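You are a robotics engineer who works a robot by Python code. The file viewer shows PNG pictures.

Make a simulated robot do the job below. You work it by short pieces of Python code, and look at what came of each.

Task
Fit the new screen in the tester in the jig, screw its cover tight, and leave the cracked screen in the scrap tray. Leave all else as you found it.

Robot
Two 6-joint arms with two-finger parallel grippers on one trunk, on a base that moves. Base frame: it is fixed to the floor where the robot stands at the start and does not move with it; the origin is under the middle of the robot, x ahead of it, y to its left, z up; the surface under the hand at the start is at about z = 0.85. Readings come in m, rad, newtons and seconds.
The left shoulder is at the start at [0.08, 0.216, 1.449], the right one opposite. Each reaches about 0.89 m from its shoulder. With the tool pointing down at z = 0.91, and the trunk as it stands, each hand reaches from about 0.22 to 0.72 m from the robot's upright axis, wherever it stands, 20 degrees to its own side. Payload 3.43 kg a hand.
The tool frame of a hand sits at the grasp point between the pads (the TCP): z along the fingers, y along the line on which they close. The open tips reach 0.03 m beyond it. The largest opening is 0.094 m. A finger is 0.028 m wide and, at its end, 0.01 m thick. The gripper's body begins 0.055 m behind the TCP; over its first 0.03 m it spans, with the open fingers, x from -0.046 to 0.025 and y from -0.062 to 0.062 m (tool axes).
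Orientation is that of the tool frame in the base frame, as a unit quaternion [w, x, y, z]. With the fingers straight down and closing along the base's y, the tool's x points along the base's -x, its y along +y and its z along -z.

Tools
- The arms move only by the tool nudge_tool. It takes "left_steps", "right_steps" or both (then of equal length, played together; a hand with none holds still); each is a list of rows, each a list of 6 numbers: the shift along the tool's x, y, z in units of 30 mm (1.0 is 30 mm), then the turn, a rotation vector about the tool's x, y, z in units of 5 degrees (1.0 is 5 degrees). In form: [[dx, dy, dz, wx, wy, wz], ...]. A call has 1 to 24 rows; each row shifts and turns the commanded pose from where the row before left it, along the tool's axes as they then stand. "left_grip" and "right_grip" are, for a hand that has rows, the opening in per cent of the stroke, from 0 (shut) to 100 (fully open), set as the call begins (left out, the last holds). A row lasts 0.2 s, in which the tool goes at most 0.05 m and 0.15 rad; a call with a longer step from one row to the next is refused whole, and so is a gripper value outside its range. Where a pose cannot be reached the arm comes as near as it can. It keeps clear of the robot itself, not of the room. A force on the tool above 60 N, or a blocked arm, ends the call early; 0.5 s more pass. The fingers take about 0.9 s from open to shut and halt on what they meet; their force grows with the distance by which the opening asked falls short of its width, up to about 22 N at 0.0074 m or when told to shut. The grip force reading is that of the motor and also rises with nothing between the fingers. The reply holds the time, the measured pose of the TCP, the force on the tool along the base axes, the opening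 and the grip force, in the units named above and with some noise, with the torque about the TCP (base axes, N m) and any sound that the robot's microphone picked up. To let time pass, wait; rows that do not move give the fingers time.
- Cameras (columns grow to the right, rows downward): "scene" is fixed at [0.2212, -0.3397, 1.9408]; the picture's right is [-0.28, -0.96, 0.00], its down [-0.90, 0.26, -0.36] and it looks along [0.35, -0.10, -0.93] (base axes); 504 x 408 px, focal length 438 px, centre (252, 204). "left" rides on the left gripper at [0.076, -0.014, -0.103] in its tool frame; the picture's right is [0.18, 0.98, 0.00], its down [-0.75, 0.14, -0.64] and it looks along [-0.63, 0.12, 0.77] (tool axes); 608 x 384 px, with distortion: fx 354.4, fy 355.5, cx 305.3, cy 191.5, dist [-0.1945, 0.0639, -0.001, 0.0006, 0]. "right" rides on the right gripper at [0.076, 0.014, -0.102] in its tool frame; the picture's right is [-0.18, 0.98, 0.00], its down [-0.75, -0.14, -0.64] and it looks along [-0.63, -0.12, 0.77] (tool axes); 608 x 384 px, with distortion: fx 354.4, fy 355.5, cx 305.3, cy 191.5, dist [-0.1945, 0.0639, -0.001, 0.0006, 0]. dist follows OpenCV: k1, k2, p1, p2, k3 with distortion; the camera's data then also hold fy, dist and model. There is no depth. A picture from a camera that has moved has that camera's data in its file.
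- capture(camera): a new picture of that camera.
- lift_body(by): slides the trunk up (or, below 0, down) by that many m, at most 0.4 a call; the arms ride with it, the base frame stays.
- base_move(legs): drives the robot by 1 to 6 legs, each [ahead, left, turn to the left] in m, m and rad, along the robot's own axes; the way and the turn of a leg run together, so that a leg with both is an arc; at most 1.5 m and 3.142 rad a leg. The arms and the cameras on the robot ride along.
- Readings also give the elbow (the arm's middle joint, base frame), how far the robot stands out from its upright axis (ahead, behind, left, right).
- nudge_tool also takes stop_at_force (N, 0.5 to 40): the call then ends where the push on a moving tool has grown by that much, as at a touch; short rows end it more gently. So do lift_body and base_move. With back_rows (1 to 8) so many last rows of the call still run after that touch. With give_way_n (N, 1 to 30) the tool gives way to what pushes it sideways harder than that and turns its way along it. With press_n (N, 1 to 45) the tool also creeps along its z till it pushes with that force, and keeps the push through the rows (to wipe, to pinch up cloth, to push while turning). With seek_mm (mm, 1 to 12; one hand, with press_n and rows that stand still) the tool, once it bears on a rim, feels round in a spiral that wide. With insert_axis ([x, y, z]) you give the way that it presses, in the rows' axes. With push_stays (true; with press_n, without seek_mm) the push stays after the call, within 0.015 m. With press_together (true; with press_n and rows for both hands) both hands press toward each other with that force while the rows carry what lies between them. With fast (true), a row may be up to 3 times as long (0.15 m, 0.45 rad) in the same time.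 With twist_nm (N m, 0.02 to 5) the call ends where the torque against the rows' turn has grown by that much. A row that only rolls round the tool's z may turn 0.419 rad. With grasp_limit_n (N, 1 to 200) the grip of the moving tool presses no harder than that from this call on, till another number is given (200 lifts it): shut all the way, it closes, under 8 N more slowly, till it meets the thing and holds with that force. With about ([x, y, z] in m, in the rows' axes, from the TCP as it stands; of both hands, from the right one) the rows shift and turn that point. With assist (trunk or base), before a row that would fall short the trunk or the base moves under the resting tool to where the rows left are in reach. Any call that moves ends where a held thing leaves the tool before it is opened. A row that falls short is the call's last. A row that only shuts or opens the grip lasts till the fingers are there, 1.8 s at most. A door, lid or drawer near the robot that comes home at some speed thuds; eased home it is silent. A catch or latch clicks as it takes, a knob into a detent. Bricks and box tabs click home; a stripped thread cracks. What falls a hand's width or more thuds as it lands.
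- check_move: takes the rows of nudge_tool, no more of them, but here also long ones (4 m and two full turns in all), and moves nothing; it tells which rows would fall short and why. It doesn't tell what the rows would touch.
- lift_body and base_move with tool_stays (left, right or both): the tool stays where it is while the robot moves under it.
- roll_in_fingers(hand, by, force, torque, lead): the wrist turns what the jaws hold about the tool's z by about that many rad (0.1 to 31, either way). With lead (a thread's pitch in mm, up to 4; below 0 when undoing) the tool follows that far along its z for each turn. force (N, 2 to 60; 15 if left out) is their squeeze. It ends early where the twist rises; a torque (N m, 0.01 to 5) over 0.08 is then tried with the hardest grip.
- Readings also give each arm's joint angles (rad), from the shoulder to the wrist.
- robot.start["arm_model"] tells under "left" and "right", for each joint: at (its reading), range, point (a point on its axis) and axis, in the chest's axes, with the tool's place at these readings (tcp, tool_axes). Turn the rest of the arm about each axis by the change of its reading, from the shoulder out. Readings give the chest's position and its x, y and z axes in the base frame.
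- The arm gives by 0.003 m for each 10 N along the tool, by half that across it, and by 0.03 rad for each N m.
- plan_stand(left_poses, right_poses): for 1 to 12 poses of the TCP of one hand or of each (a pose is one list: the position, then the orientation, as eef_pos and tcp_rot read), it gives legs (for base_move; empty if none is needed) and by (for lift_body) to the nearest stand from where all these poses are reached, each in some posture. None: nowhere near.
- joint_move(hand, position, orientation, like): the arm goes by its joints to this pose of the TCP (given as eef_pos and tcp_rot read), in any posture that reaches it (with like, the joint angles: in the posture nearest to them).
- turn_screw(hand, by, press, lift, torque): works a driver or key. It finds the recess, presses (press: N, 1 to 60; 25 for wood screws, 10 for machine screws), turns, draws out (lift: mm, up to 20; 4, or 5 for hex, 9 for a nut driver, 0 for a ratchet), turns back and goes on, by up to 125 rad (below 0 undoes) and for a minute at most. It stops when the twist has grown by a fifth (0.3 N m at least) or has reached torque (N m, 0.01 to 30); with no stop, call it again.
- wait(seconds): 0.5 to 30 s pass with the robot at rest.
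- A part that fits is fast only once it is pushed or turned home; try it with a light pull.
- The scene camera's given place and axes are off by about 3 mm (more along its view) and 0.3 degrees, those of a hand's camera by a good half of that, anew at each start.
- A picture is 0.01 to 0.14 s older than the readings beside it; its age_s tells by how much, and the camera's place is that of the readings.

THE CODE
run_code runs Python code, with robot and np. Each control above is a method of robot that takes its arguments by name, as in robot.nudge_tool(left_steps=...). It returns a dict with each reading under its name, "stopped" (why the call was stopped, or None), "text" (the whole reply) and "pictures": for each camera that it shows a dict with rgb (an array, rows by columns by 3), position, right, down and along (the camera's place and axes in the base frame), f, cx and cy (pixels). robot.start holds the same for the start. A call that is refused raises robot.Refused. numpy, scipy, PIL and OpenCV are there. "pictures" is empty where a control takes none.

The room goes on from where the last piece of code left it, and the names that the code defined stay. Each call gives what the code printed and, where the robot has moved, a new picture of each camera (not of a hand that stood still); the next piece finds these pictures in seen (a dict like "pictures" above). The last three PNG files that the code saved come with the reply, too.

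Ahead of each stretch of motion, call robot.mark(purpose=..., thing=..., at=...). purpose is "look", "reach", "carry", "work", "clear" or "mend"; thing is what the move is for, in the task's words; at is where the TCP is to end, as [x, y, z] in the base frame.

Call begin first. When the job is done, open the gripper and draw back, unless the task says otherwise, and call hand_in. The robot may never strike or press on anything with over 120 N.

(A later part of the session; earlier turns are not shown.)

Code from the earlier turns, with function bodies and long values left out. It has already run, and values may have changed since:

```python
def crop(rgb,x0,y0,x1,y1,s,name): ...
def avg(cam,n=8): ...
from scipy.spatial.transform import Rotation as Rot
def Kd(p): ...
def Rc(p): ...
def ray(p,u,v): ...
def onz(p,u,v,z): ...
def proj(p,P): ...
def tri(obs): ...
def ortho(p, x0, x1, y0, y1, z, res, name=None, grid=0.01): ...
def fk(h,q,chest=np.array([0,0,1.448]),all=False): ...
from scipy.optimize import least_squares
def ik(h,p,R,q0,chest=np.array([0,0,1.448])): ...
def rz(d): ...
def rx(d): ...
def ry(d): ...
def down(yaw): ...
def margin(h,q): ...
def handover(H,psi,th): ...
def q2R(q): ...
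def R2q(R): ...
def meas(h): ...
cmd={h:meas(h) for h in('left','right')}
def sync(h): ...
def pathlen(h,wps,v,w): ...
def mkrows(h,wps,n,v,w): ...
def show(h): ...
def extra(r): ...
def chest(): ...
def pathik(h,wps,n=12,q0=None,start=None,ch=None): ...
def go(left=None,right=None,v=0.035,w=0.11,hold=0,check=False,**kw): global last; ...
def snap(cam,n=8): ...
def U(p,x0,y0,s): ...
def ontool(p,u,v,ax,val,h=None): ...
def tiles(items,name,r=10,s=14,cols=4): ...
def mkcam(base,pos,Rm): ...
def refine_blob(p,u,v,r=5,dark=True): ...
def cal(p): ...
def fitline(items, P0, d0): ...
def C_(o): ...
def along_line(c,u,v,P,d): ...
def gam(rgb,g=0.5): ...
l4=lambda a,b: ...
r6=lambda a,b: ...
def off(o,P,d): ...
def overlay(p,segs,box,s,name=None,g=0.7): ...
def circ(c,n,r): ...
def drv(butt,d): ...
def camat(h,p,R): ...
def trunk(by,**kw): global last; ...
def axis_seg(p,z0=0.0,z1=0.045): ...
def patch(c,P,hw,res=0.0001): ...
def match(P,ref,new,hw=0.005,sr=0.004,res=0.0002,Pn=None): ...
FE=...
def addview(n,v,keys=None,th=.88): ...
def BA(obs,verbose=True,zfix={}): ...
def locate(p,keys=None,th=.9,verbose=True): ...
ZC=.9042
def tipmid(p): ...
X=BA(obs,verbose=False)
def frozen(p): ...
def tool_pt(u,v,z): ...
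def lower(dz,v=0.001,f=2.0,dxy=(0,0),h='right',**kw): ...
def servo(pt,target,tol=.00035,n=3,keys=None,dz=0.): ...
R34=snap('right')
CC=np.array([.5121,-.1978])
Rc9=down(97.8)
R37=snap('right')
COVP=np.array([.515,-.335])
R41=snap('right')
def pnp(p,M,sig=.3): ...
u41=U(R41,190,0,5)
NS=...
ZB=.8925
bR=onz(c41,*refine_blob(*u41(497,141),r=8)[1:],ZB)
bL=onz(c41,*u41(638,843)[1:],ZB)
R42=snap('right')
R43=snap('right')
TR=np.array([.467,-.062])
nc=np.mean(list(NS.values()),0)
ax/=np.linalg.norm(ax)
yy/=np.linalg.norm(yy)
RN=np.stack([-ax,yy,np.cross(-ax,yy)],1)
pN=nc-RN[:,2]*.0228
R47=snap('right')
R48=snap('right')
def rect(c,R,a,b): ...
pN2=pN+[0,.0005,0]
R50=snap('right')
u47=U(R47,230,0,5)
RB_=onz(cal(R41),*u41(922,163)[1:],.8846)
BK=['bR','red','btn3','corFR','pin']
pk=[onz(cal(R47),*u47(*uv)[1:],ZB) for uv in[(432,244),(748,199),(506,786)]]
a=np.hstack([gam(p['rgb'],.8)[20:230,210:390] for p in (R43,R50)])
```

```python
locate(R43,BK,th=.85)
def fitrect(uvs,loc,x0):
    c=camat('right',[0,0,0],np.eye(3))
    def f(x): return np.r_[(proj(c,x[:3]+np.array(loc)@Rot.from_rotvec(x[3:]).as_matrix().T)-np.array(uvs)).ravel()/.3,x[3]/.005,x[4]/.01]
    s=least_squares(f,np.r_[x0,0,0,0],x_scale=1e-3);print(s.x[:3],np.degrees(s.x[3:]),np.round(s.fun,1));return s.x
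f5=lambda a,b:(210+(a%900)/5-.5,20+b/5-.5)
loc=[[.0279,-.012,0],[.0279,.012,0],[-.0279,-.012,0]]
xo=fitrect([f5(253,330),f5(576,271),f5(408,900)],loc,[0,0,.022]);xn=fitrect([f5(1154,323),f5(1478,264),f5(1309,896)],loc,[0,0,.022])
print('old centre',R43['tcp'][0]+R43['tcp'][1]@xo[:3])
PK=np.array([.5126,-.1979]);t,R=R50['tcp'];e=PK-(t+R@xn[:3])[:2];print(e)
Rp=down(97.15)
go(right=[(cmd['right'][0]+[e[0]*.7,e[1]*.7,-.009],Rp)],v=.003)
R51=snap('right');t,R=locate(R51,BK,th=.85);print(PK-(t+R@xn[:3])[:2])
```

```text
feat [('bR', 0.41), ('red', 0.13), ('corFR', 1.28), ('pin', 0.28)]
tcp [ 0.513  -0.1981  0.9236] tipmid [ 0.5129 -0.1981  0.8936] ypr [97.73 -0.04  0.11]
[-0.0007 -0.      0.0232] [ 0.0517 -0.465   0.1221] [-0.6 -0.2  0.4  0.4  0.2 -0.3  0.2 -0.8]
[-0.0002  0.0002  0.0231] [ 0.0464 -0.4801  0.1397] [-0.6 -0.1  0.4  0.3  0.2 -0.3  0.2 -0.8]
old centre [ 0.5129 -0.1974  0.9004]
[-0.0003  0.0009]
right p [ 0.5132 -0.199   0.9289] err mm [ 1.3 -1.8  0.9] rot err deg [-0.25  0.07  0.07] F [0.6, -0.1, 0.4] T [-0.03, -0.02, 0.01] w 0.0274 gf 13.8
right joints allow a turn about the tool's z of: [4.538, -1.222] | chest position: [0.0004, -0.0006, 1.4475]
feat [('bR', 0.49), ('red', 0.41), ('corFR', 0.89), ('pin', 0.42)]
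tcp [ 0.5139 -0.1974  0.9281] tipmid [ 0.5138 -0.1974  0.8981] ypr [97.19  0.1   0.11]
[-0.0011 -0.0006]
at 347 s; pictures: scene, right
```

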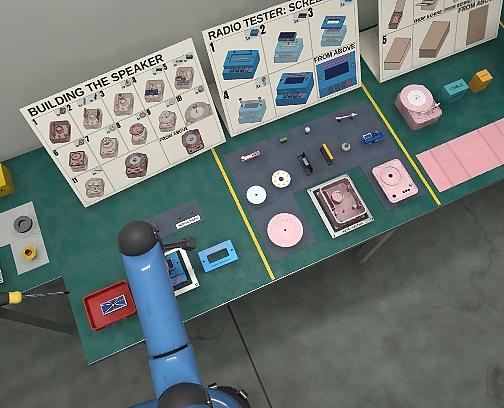

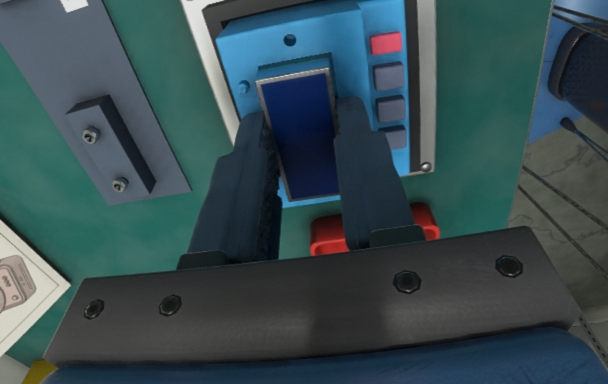

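```python
BK=['bR','red','btn3','pin']
go(right=[(cmd['right'][0]+[-.0008,-.0002,-.0004],Rp)])
R51=snap('right');t,R=locate(R51,BK,th=.85);e=PK+[.0001,.0002]-(t+R@xn[:3])[:2];print(e)
if np.abs(e).max()<.0006:
    lower(.0065,v=.0005,f=3.5,hold=3)
R52=snap('right');t,R=locate(R52,BK,th=.85);print(t+R@xn[:3])
a=np.hstack([gam(p['rgb'],.8)[20:230,210:390] for p in (R43,R52)]);crop(a,0,0,a.shape[1],a.shape[0],4,'a.png')
```

```text
right p [ 0.5127 -0.1982  0.9276] err mm [ 1.6 -0.8 -0. ] rot err deg [-0.16 -0.01  0.07] F [1.5, -0.3, -1.2] T [0.04, -0.08, 0.08] w 0.0274 gf 13.7
right joints allow a turn about the tool's z of: [4.538, -1.222] | chest position: [0.0008, -0.0008, 1.4475]
feat [('bR', 0.11), ('red', 0.4), ('pin', 0.67)]
tcp [ 0.5123 -0.1982  0.928 ] tipmid [ 0.5122 -0.1983  0.898 ] ypr [97.05  0.07  0.26]
[0.0007 0.0004]
feat [('bR', 0.11), ('red', 0.4), ('pin', 0.67)]
tcp [ 0.5123 -0.1982  0.928 ] tipmid [ 0.5122 -0.1983  0.898 ] ypr [97.05  0.07  0.26]
[ 0.512  -0.1981  0.9049]
at 348 s; pictures: scene, a.png
```

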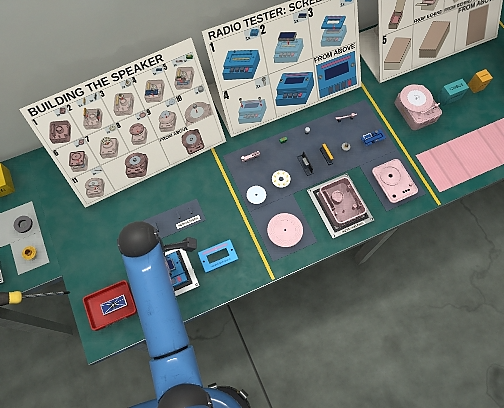

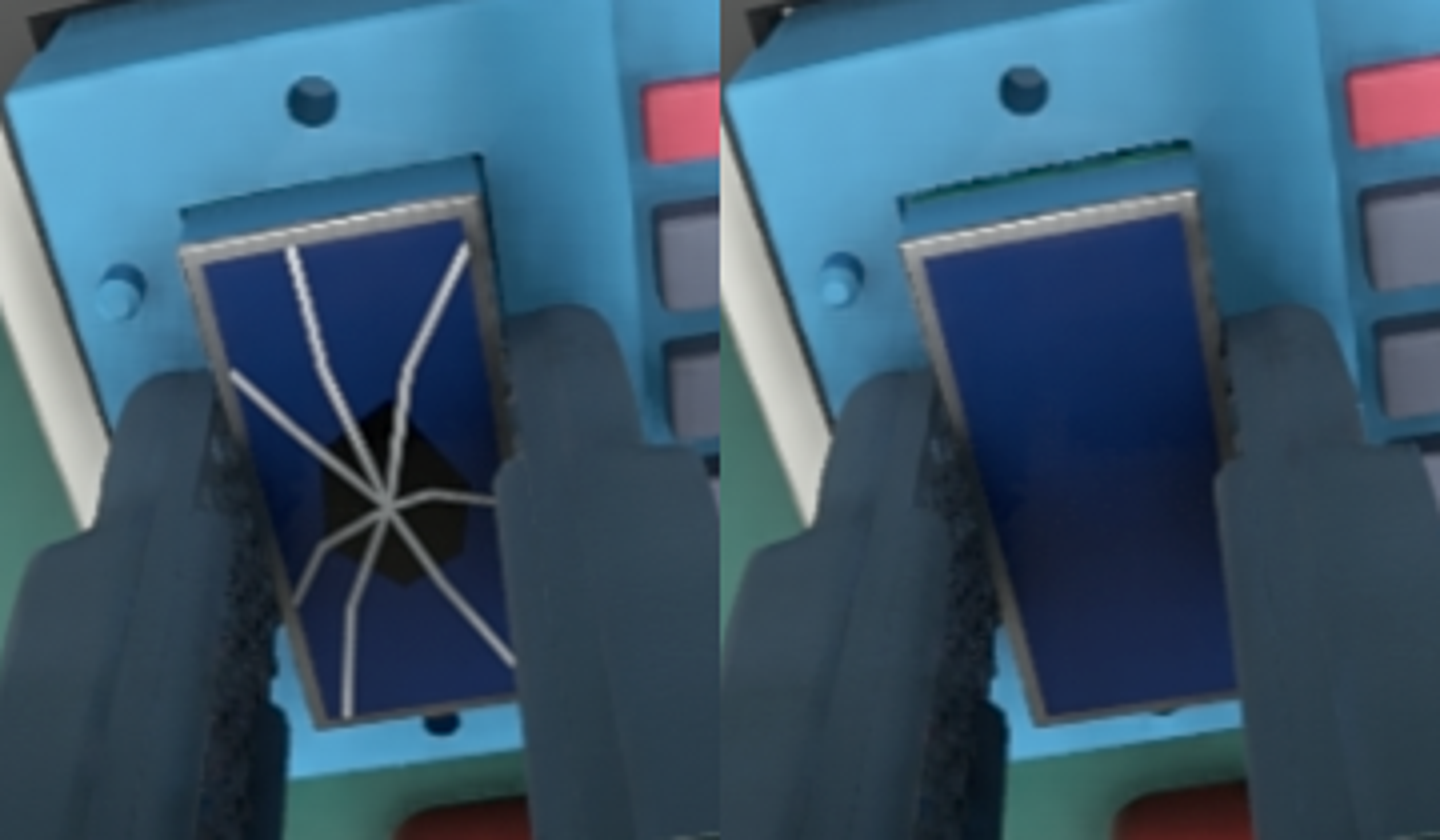

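```python
p0=cmd['right'][0]+[.0004,.0001,0]
go(right=[(p0+[0,0,-.0004],Rp),(p0+[0,0,-.007],Rp)],v=.0005,stop_at_force=3.5)
R52=snap('right');t,R=locate(R52,BK,th=.85);print(t+R@xn[:3],p0)
a=np.hstack([gam(p['rgb'],.8)[20:230,210:390] for p in (R43,R52)]);crop(a,0,0,a.shape[1],a.shape[0],4,'a.png')
```

```text
right p [ 0.5122 -0.1981  0.9251] err mm [ 0.7 -0.8  4.5] rot err deg [-0.25  0.07  0.07] F [0.7, -0.2, 1.6] T [-0.03, -0.03, 0.01] w 0.0274 gf 14.4
right joints allow a turn about the tool's z of: [4.538, -1.222] | chest position: [0.0002, -0.0006, 1.4475] | stopped in row 12 (right hand): the force on the tool changed by as much as was asked; the commanded pose now lies on the row's line, as far along as the tool got
STOPPED stopped in row 12 (right hand): the force on the tool changed by as much as was asked; the commanded pose now lies on the row's line, as far along as the tool got
feat [('bR', 0.05), ('red', 0.41), ('pin', 0.38)]
tcp [ 0.5125 -0.1983  0.925 ] tipmid [ 0.5123 -0.1984  0.895 ] ypr [97.    0.24  0.4 ]
[ 0.5121 -0.1982  0.9019] [ 0.5115 -0.1973  0.9276]
at 351 s; pictures: scene, a.png
```

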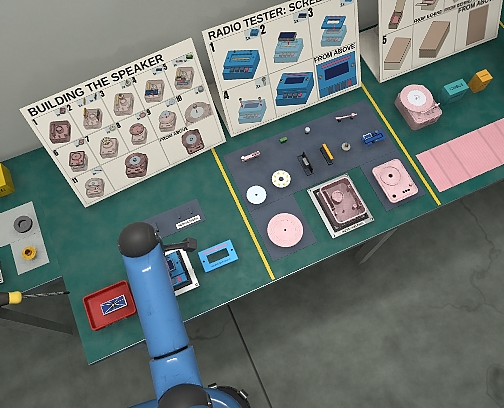

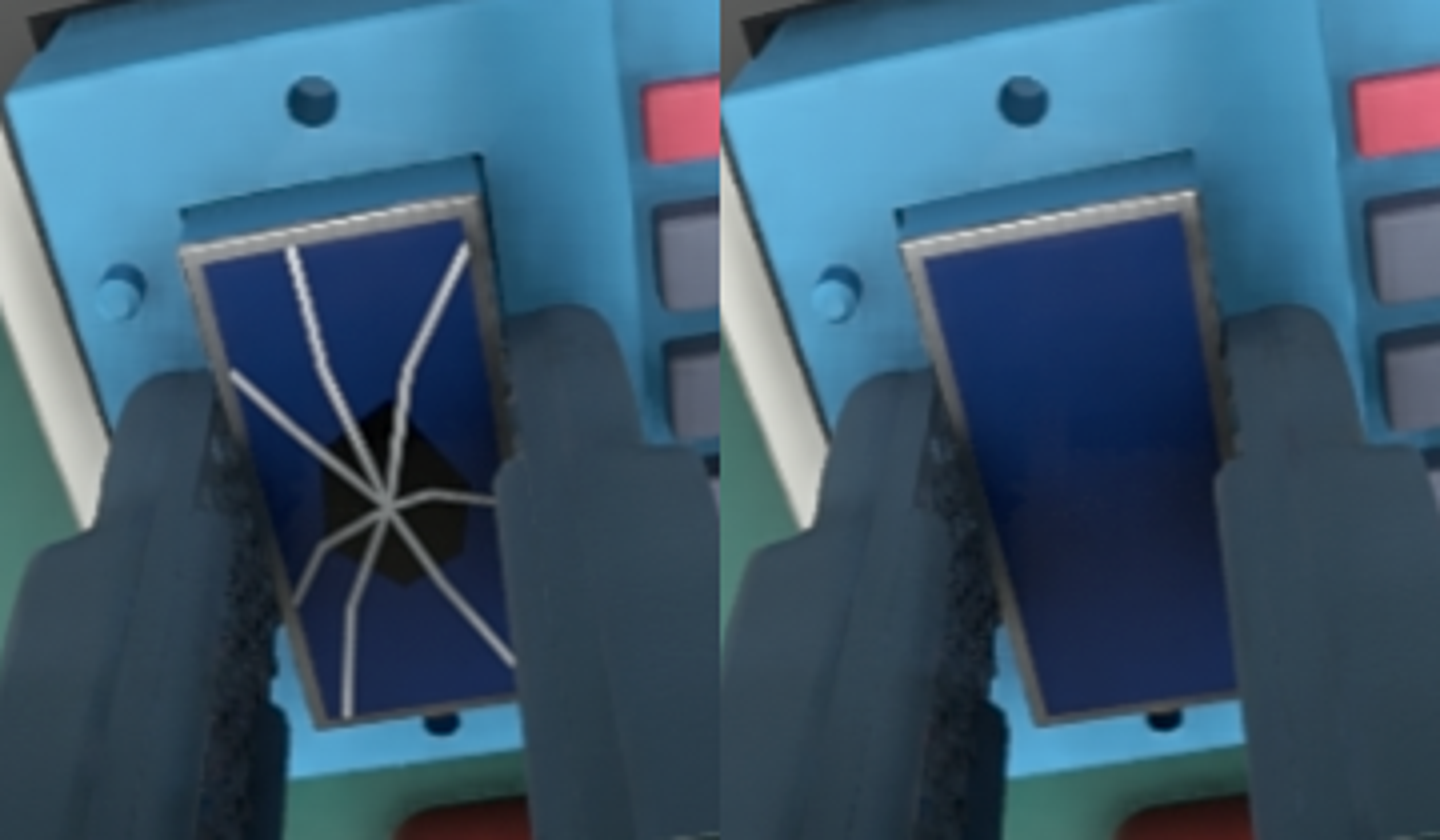

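```python
cmd['right']=(np.r_[p0[:2],.9245],Rp)
robot.mark(purpose='work',thing='new screen',at=[*PK,.9235])
go(right=[(cmd['right'][0]+[.0005,.0004,-.0025],Rp)],v=.0005,hold=4)
R53=snap('right');t,R=locate(R53,BK,th=.85);print(t+R@xn[:3])
a=np.hstack([gam(p['rgb'],.8)[20:230,210:390] for p in (R43,R53)]);crop(a,0,0,a.shape[1],a.shape[0],4,'a.png')
```

```text
right p [ 0.512  -0.1976  0.9249] err mm [-0.  -0.7  2.9] rot err deg [-0.49 -0.03  0.07] F [1.3, -0.8, 5.4] T [-0.19, -0.08, 0.04] w 0.0274 gf 14.0
right joints allow a turn about the tool's z of: [4.538, -1.222] | chest position: [0.0, -0.0009, 1.4483]
feat [('bR', 0.04), ('red', 0.38), ('pin', 0.53)]
tcp [ 0.5123 -0.1979  0.9247] tipmid [ 0.5122 -0.1981  0.8947] ypr [97.08  0.42  0.2 ]
[ 0.512  -0.1979  0.9016]
at 353 s; pictures: scene, a.png
```

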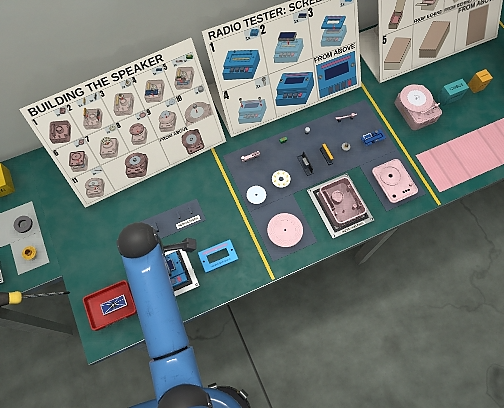

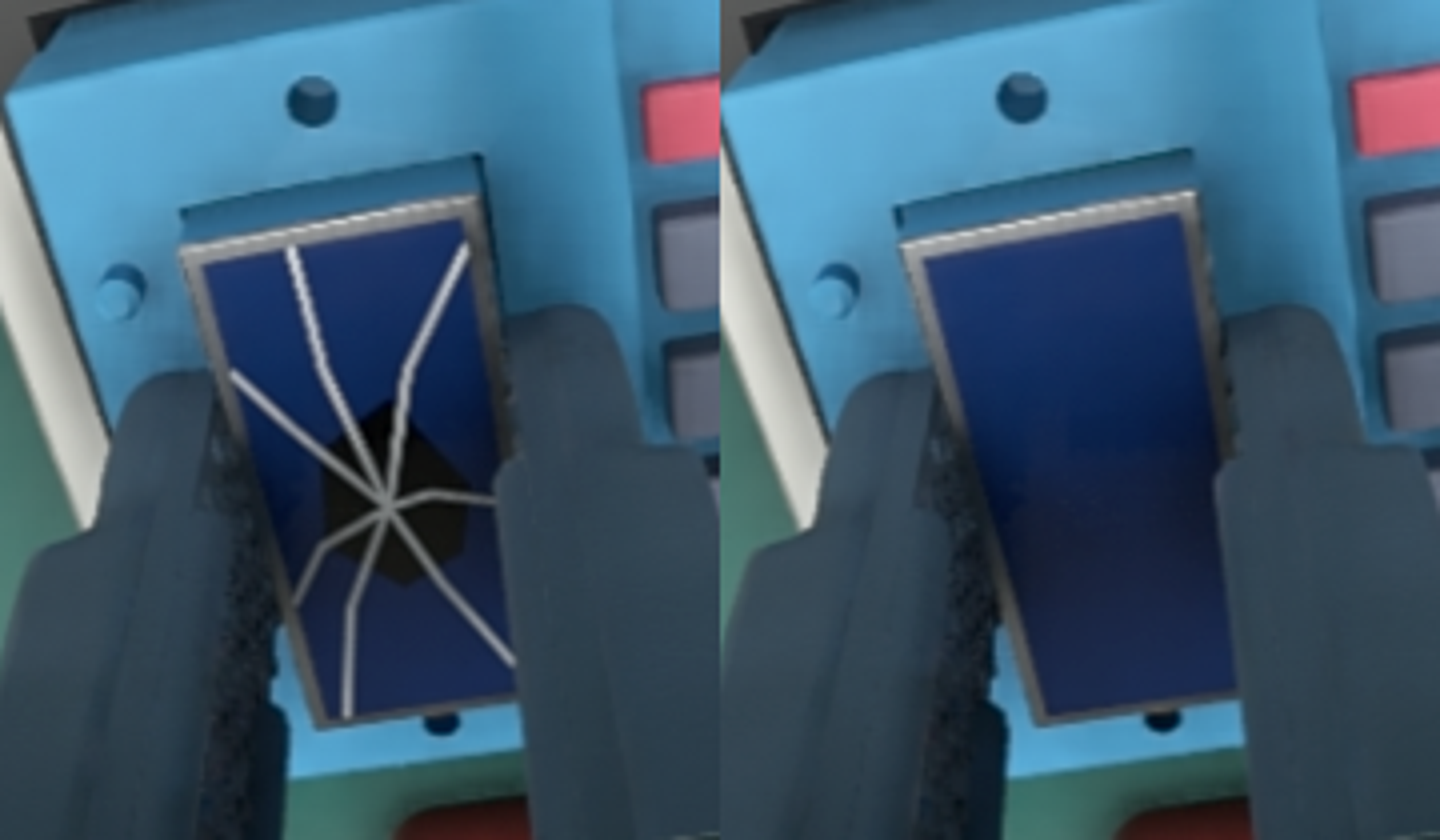

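```python
robot.mark(purpose='clear',thing='new screen',at=[*PK,.951])
go(right=[(cmd['right'][0]+[0,0,.0022],Rp)],right_grip=45)
R54=snap('right');locate(R54,BK,th=.85)
go(right=[(np.r_[CC,.951],Rc9)],v=.012,right_grip=75)
R55=snap('right');locate(R55,BK,th=.85)
a=np.hstack([gam(p['rgb'],.8)[20:230,210:390] for p in (R42,R54)]);crop(a,0,0,a.shape[1],a.shape[0],5,'a.png')
a=np.hstack([gam(p['rgb'],.8)[10:190,230:380] for p in (R41,R55)]);crop(a,0,0,a.shape[1],a.shape[0],6,'b.png')
```

```text
right p [ 0.5115 -0.1973  0.9238] err mm [-0.5 -0.4 -0.4] rot err deg [ 0.01 -0.16 -0.02] F [-0.1, -0.1, 0.0] T [0.0, -0.04, -0.05] w 0.0424 gf 0.1
right joints allow a turn about the tool's z of: [4.538, -1.222] | chest position: [0.0005, -0.001, 1.4482]
feat [('bR', 0.53), ('red', 0.59), ('pin', 0.45)]
tcp [ 0.5124 -0.1976  0.9227] tipmid [ 0.5125 -0.1976  0.8927] ypr [97.01  0.1  -0.1 ]
right p [ 0.5127 -0.1985  0.9513] err mm [ 0.6 -0.7  0.3] rot err deg [-0.09  0.08 -0.1 ] F [-0.1, 0.3, -1.2] T [0.03, -0.01, -0.03] w 0.0702 gf 0.1
right joints allow a turn about the tool's z of: [4.538, -1.222] | chest position: [0.0005, -0.0011, 1.4483]
feat [('bR', 0.17), ('red', 0.23), ('btn3', 0.26), ('pin', 0.31)]
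tcp [ 0.5122 -0.1984  0.9505] tipmid [ 0.5122 -0.1984  0.9205] ypr [97.46 -0.04 -0.05]
at 355 s; pictures: scene, right, a.png, b.png
```

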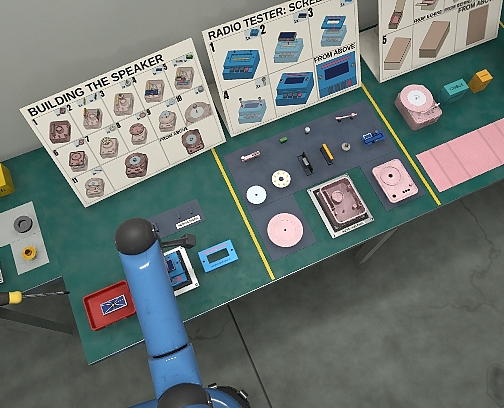

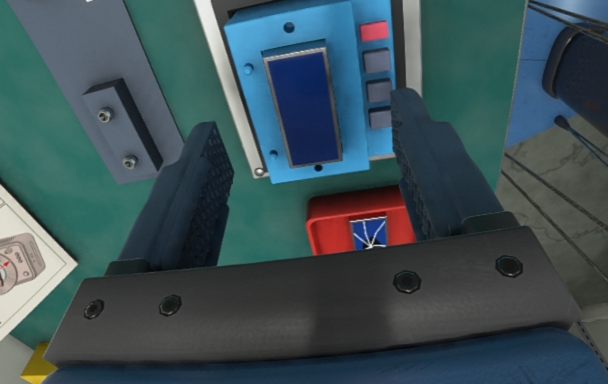

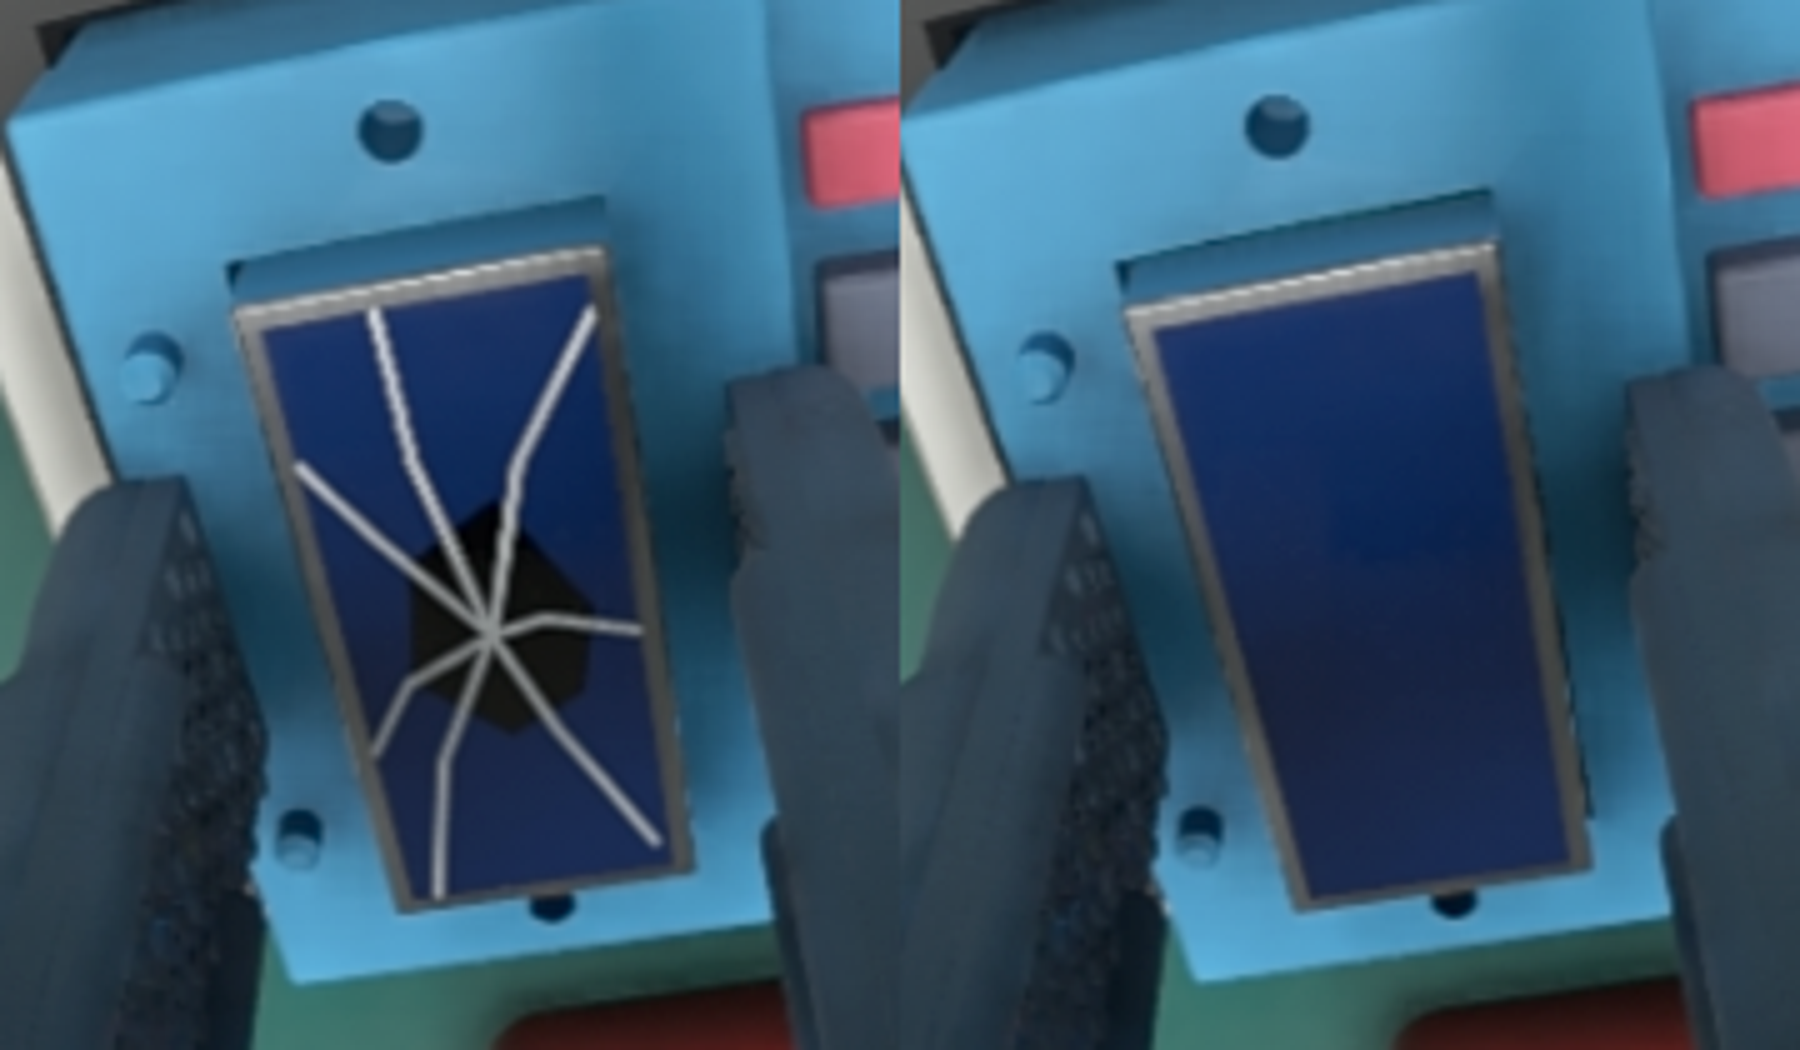

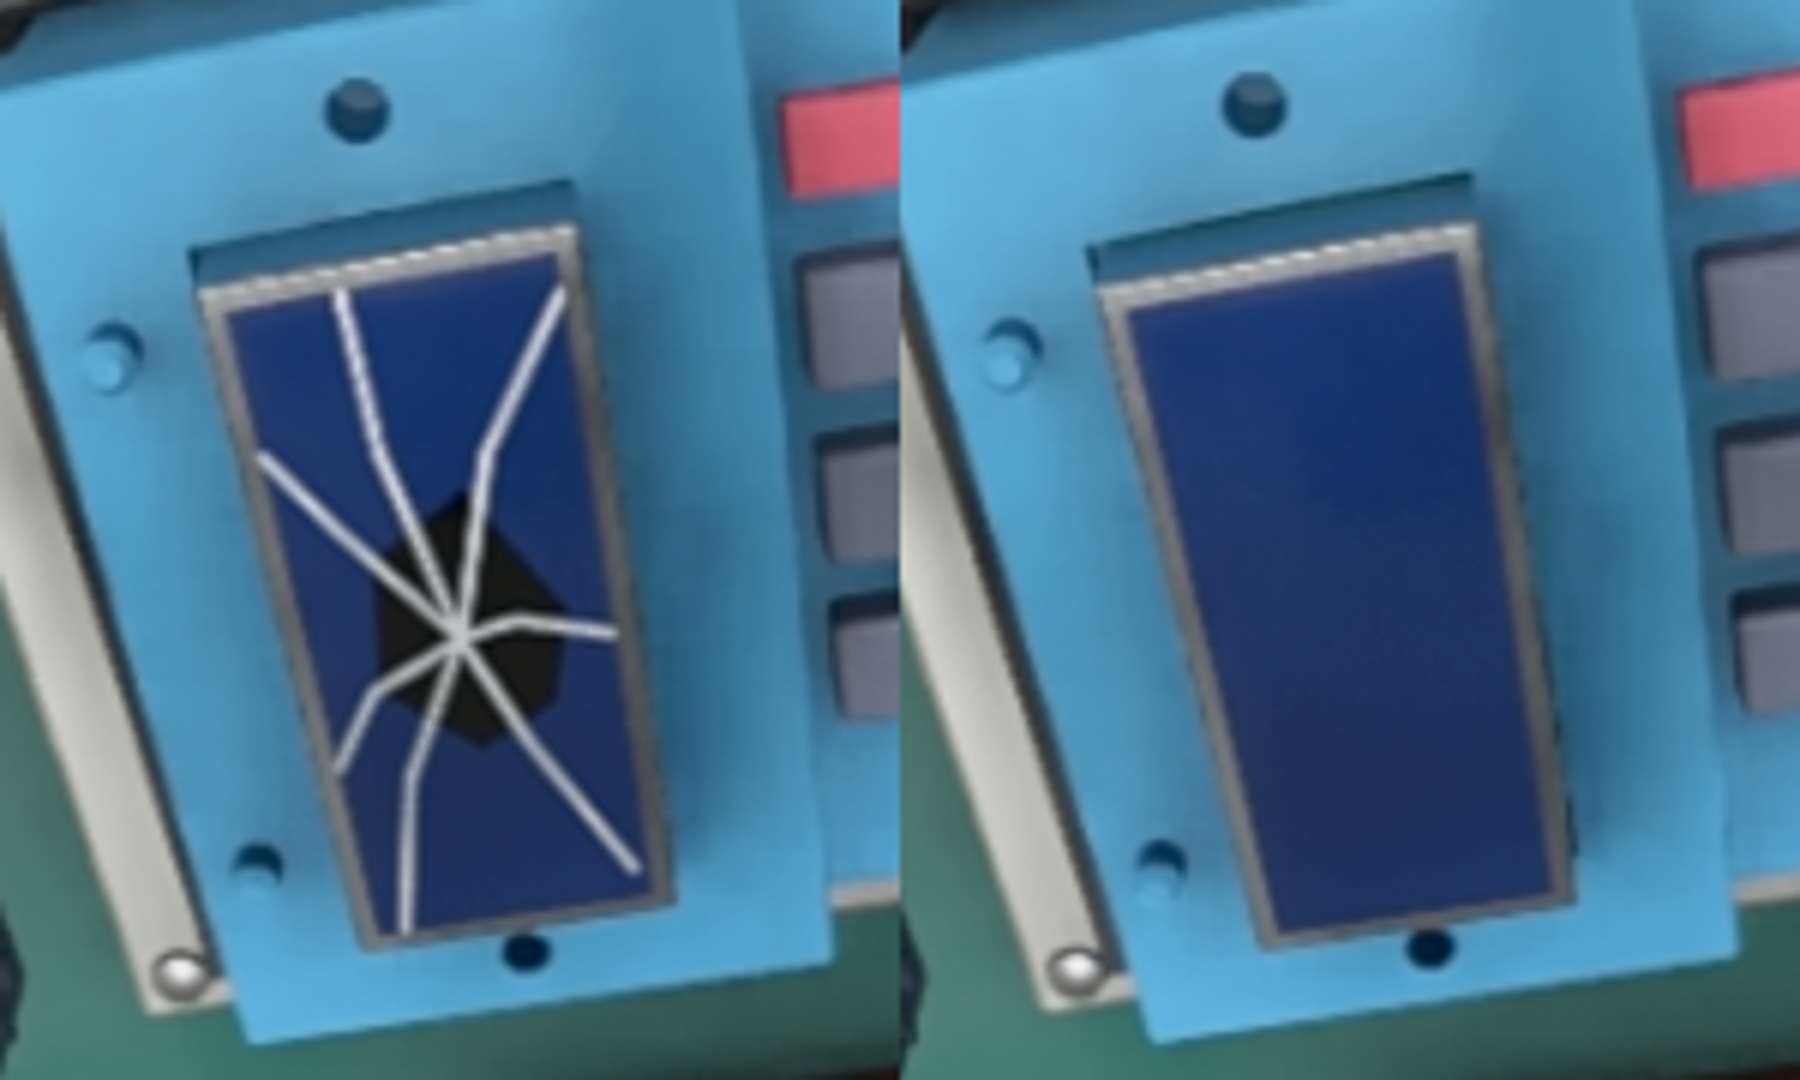

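```python
tg=np.r_[COVP,.8815]
robot.mark(purpose='reach',thing='cover',at=tg.tolist())
go(right=[(np.r_[COVP+[0,.02],.95],Rc9),(np.r_[COVP,.925],Rc9),(tg,Rc9)],v=0.02)
go(right=[cmd['right']],right_grip=0,grasp_limit_n=16)
R56=snap('right')
robot.mark(purpose='carry',thing='cover',at=[*CC,.925])
Rq=down(97.5)
go(right=[(np.r_[COVP,.93],Rc9),(np.r_[COVP+[0,.02],.952],Rc9),(np.r_[CC+[0,-.005],.952],Rq),(np.r_[CC+[0,.0003],.939],Rq)],v=0.02)
R57=snap('right')
a=np.hstack([gam(p['rgb'],.8)[0:240,170:450] for p in (R37,R57)]);crop(a,0,0,a.shape[1],a.shape[0],3,'a.png')
```

```text
right p [ 0.515  -0.3363  0.8808] err mm [ 0.  -1.3 -0.7] rot err deg [-0.09  0.08 -0.1 ] F [-0.1, -0.4, 0.5] T [-0.03, 0.01, -0.01] w 0.0702 gf 0.1
right joints allow a turn about the tool's z of: [4.887, -0.873] | chest position: [0.0005, -0.0012, 1.4483]
right p [ 0.5149 -0.3367  0.8823] err mm [-0.1 -1.7  0.8] rot err deg [-0.01  0.16 -0.1 ] F [-1.0, -0.9, 0.7] T [0.01, -0.02, -0.02] w 0.0553 gf 13.1
right joints allow a turn about the tool's z of: [4.887, -0.873] | chest position: [0.0002, -0.001, 1.4483]
right p [ 0.5132 -0.1986  0.9378] err mm [ 1.1 -1.1 -1.2] rot err deg [-0.01  0.16  0.2 ] F [-1.1, 0.0, -1.8] T [-0.02, 0.02, 0.0] w 0.0553 gf 13.0
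right joints allow a turn about the tool's z of: [4.538, -1.222] | chest position: [0.0018, -0.0005, 1.4483]
at 362 s; pictures: scene, right, a.png
```

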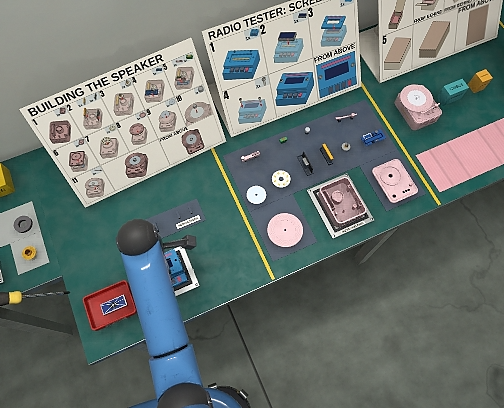

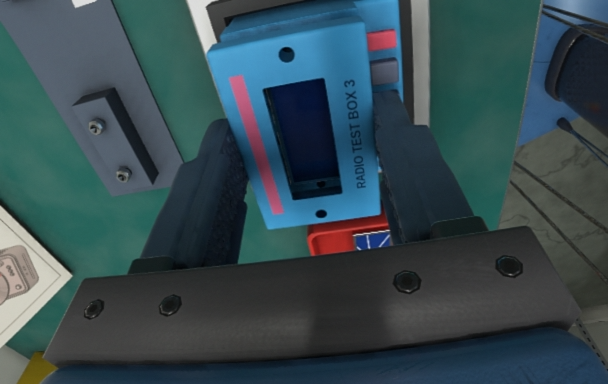

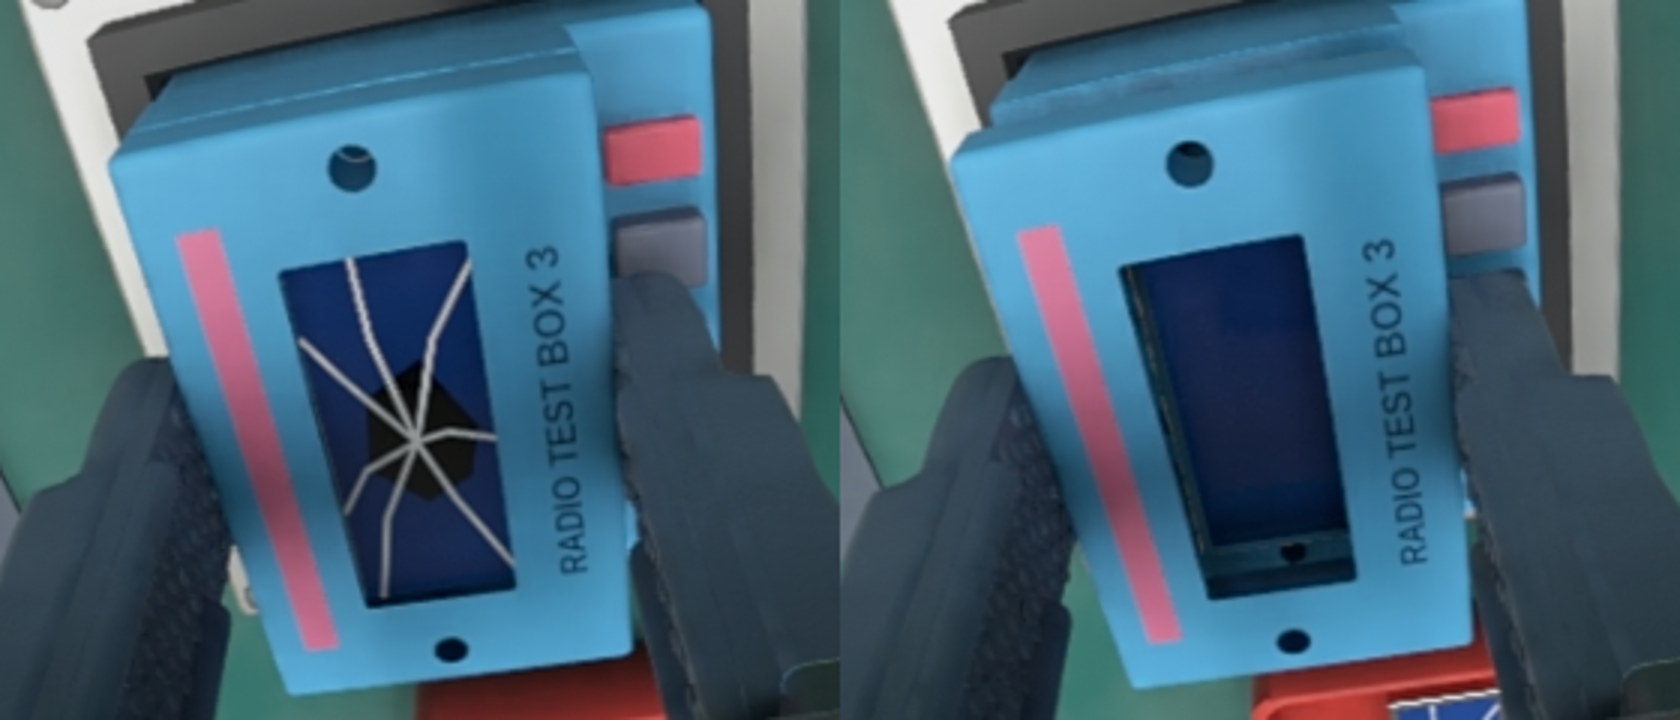

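```python
locate(R50,BK,th=.85);c50=cal(R50)
for k,uv,z in[('scA',(96,128),.871),('scB',(123,175),.871),('mt1',(109,194),.851),('mt2',(190,181),.851),('jig',(219,8),.866)]: FE[k]=(onz(c50,*uv,z),frozen(R50))
print(FE['scA'][0],FE['scB'][0])
CK=['red','scA','scB','mt1','mt2','jig']
t,R=locate(R57,CK,th=.9)
def coverpose(p,g1,g2):
    h1=refine_blob(p,*g1,r=11)[1:];h2=refine_blob(p,*g2,r=8)[1:]
    for z in(.019,.020,.021,.022):
        a,b=tool_pt(*h1,z),tool_pt(*h2,z);print(z,np.linalg.norm(a-b).round(5),(a+b)/2)
    return h1,h2
h37=coverpose(R37,(287,56),(320,216));h57=coverpose(R57,(286,54),(321,213))
t7,R7_=locate(R37,CK,th=.9)
print('orig',[t7+R7_@tool_pt(*h,.0196) for h in h37])
hR_,hL_=[tool_pt(*h,.0213) for h in h57];print('now',t+R@hR_,t+R@hL_,'want',bR,bL)
```

```text
feat [('bR', 0.04), ('red', 0.03)]
tcp [ 0.5131 -0.199   0.9377] tipmid [ 0.5131 -0.199   0.9077] ypr [98.2   0.07  0.1 ]
[ 0.6324 -0.1885  0.871 ] [ 0.6279 -0.1548  0.871 ]
feat [('red', 0.3), ('scA', 0.07), ('scB', 0.21), ('mt1', 0.1), ('jig', 0.85)]
tcp [ 0.5131 -0.1985  0.9373] tipmid [ 0.5132 -0.1985  0.9073] ypr [97.77 -0.09 -0.11]
0.019 0.07534 [-0.0001  0.0001  0.019 ]
0.02 0.07598 [-0.0007 -0.      0.02  ]
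0.021 0.07662 [-0.0014 -0.0001  0.021 ]
0.022 0.07726 [-0.002  -0.0003  0.022 ]
0.019 0.07425 [0.0011 0.0004 0.019 ]
0.02 0.07488 [0.0004 0.0002 0.02  ]
0.021 0.07551 [-0.0002  0.0001  0.021 ]
0.022 0.07614 [-0.0008  0.      0.022 ]
feat [('red', 0.04), ('scA', 0.22), ('scB', 0.13), ('mt1', 0.2)]
tcp [ 0.5133 -0.1986  0.924 ] tipmid [ 0.5134 -0.1985  0.894 ] ypr [97.78 -0.16 -0.12]
orig [array([ 0.5179, -0.2356,  0.9043]), array([ 0.5086, -0.1605,  0.9045])]
now [ 0.5181 -0.2356  0.916 ] [ 0.508  -0.1606  0.9161] want [ 0.5176 -0.2354  0.8925] [ 0.5079 -0.1602  0.8925]
at 362 s; pictures: none, as the robot has not moved
```

```python
p0=cmd['right'][0]+[-.0002,.0002,0];Rq=down(97.3)
go(right=[(p0+[0,0,-.002],Rq),(p0+[0,0,-.015],Rq)],v=.0007,stop_at_force=3.5)
R58=snap('right');t,R=locate(R58,CK,th=.9);print('now',t+R@hR_,t+R@hL_,p0)
a=np.hstack([gam(p['rgb'],.8)[0:240,170:450] for p in (R37,R58)]);crop(a,0,0,a.shape[1],a.shape[0],3,'a.png')
```

```text
right p [ 0.5125 -0.1983  0.9262] err mm [ 0.6 -1.   2.2] rot err deg [ 0.08  0.09 -0.08] F [-0.5, -0.2, 0.4] T [-0.02, -0.02, 0.03] w 0.0553 gf 13.1
right joints allow a turn about the tool's z of: [4.538, -1.222] | chest position: [0.0013, -0.0004, 1.4483] | stopped in row 22 (right hand): the force on the tool changed by as much as was asked; the commanded pose now lies on the row's line, as far along as the tool got
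STOPPED stopped in row 22 (right hand): the force on the tool changed by as much as was asked; the commanded pose now lies on the row's line, as far along as the tool got
feat [('red', 0.03), ('scA', 0.05), ('scB', 0.05), ('mt1', 0.08)]
tcp [ 0.5131 -0.1981  0.9262] tipmid [ 0.5131 -0.198   0.8962] ypr [97.3  -0.05 -0.03]
now [ 0.5177 -0.2352  0.9048] [ 0.5082 -0.1601  0.9049] [ 0.5119 -0.1973  0.939 ]
at 367 s; pictures: scene, right, a.png
```

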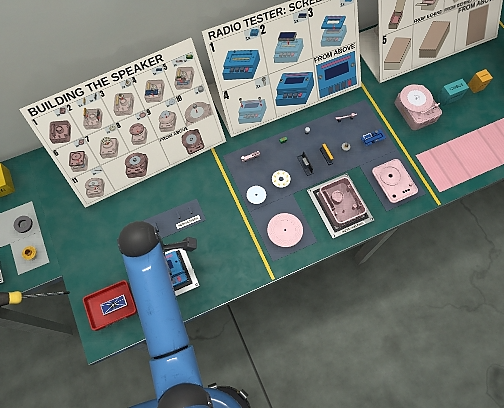

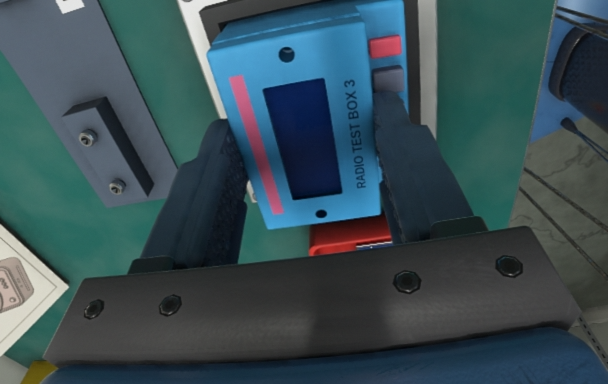

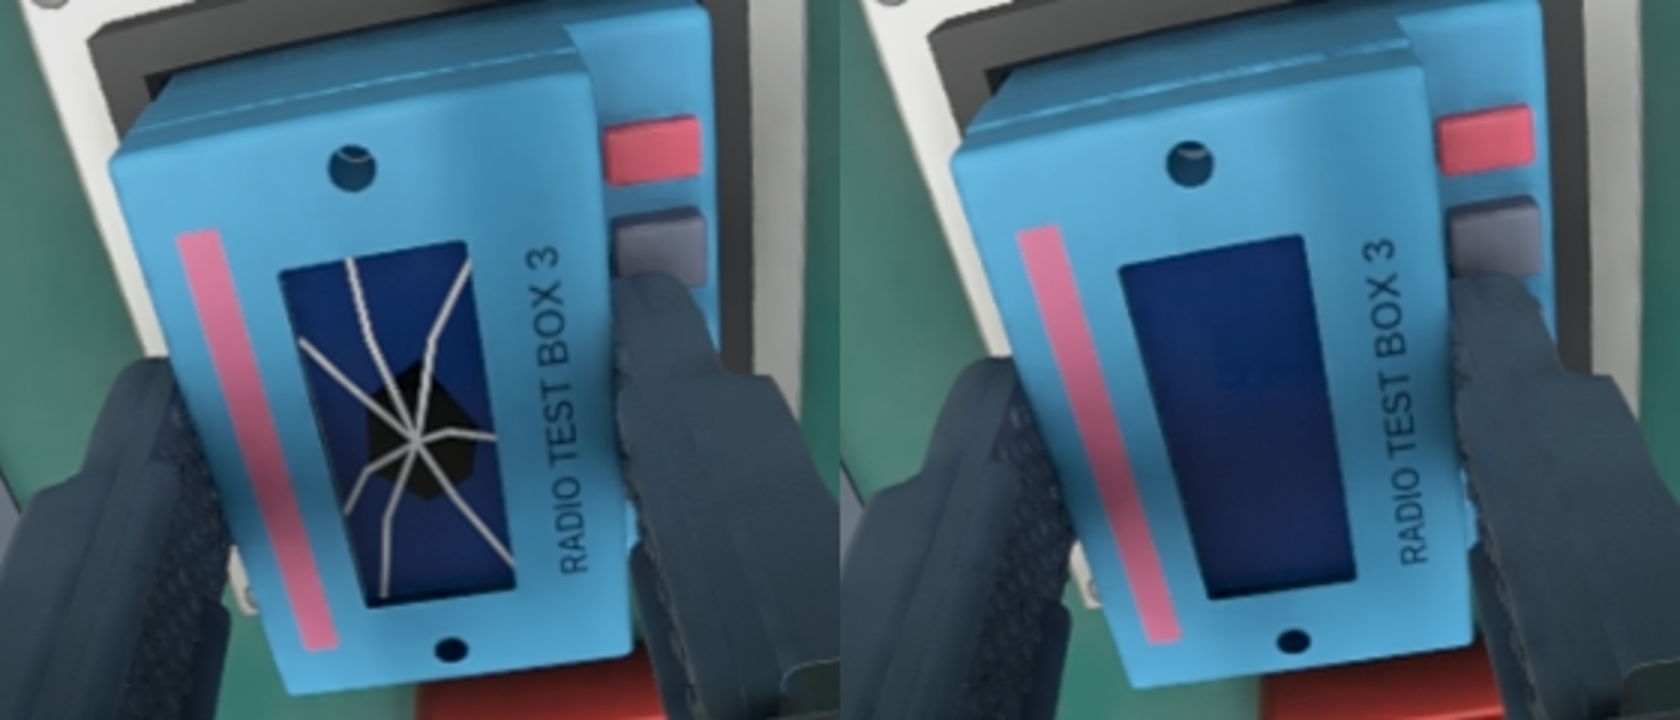

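```python
cmd['right']=(np.r_[p0[:2],.9262],Rq)
robot.mark(purpose='work',thing='cover',at=[*CC,.925])
go(right=[(cmd['right'][0]+[0,0,-.002],Rq)],v=.0007,hold=3)
R59=snap('right');t,R=locate(R59,CK,th=.9);print('now',t+R@hR_,t+R@hL_)
robot.mark(purpose='clear',thing='cover',at=[*CC,.95])
go(right=[cmd['right']],right_grip=72)
go(right=[(np.r_[CC,.951],Rq)],v=.012)
R60=snap('right');locate(R60,CK,th=.9)
its=[(p,*proj(cal(p),P+[0,0,.0062])[0]) for P in(X['hR'],X['hL']) for p in (R34,R50,R58,R60)]
tiles(its,'a.png',r=14,s=11)
ortho(cal(R60),.46,.56,-.26,-.14,ZC,.0001,'b.png',.01);
```

```text
right p [ 0.5125 -0.1982  0.9262] err mm [ 0.6 -0.9  2. ] rot err deg [ 0.08  0.09 -0.01] F [-2.2, -0.4, 5.1] T [0.03, 0.05, 0.02] w 0.0553 gf 13.1
right joints allow a turn about the tool's z of: [4.538, -1.222] | chest position: [-0.0004, 0.0007, 1.4493]
feat [('red', 0.02), ('scA', 0.06), ('scB', 0.03), ('mt1', 0.11)]
tcp [ 0.5131 -0.1981  0.9262] tipmid [ 0.5131 -0.1981  0.8962] ypr [97.3  -0.05 -0.02]
now [ 0.5177 -0.2352  0.9049] [ 0.5082 -0.1601  0.905 ]
right p [ 0.5129 -0.1981  0.9258] err mm [ 1.  -0.8  1.6] rot err deg [ 0.08  0.09 -0.08] F [0.7, -0.4, 0.2] T [0.02, 0.04, 0.01] w 0.0674 gf 0.0
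right joints allow a turn about the tool's z of: [4.538, -1.222] | chest position: [0.0009, -0.0004, 1.4484]
right p [ 0.5119 -0.1989  0.9505] err mm [-0.2 -1.1 -0.5] rot err deg [ 0.08  0.09 -0.08] F [-0.2, 0.2, 1.0] T [0.0, -0.01, 0.0] w 0.0674 gf 0.1
right joints allow a turn about the tool's z of: [4.538, -1.222] | chest position: [0.0007, -0.0004, 1.4485]
feat [('red', 0.05), ('scA', 0.1), ('scB', 0.07), ('mt1', 0.2)]
tcp [ 0.5129 -0.1986  0.9511] tipmid [ 0.5129 -0.1985  0.9211] ypr [97.3  -0.03 -0.05]
at 371 s; pictures: scene, right, a.png, b.png
```

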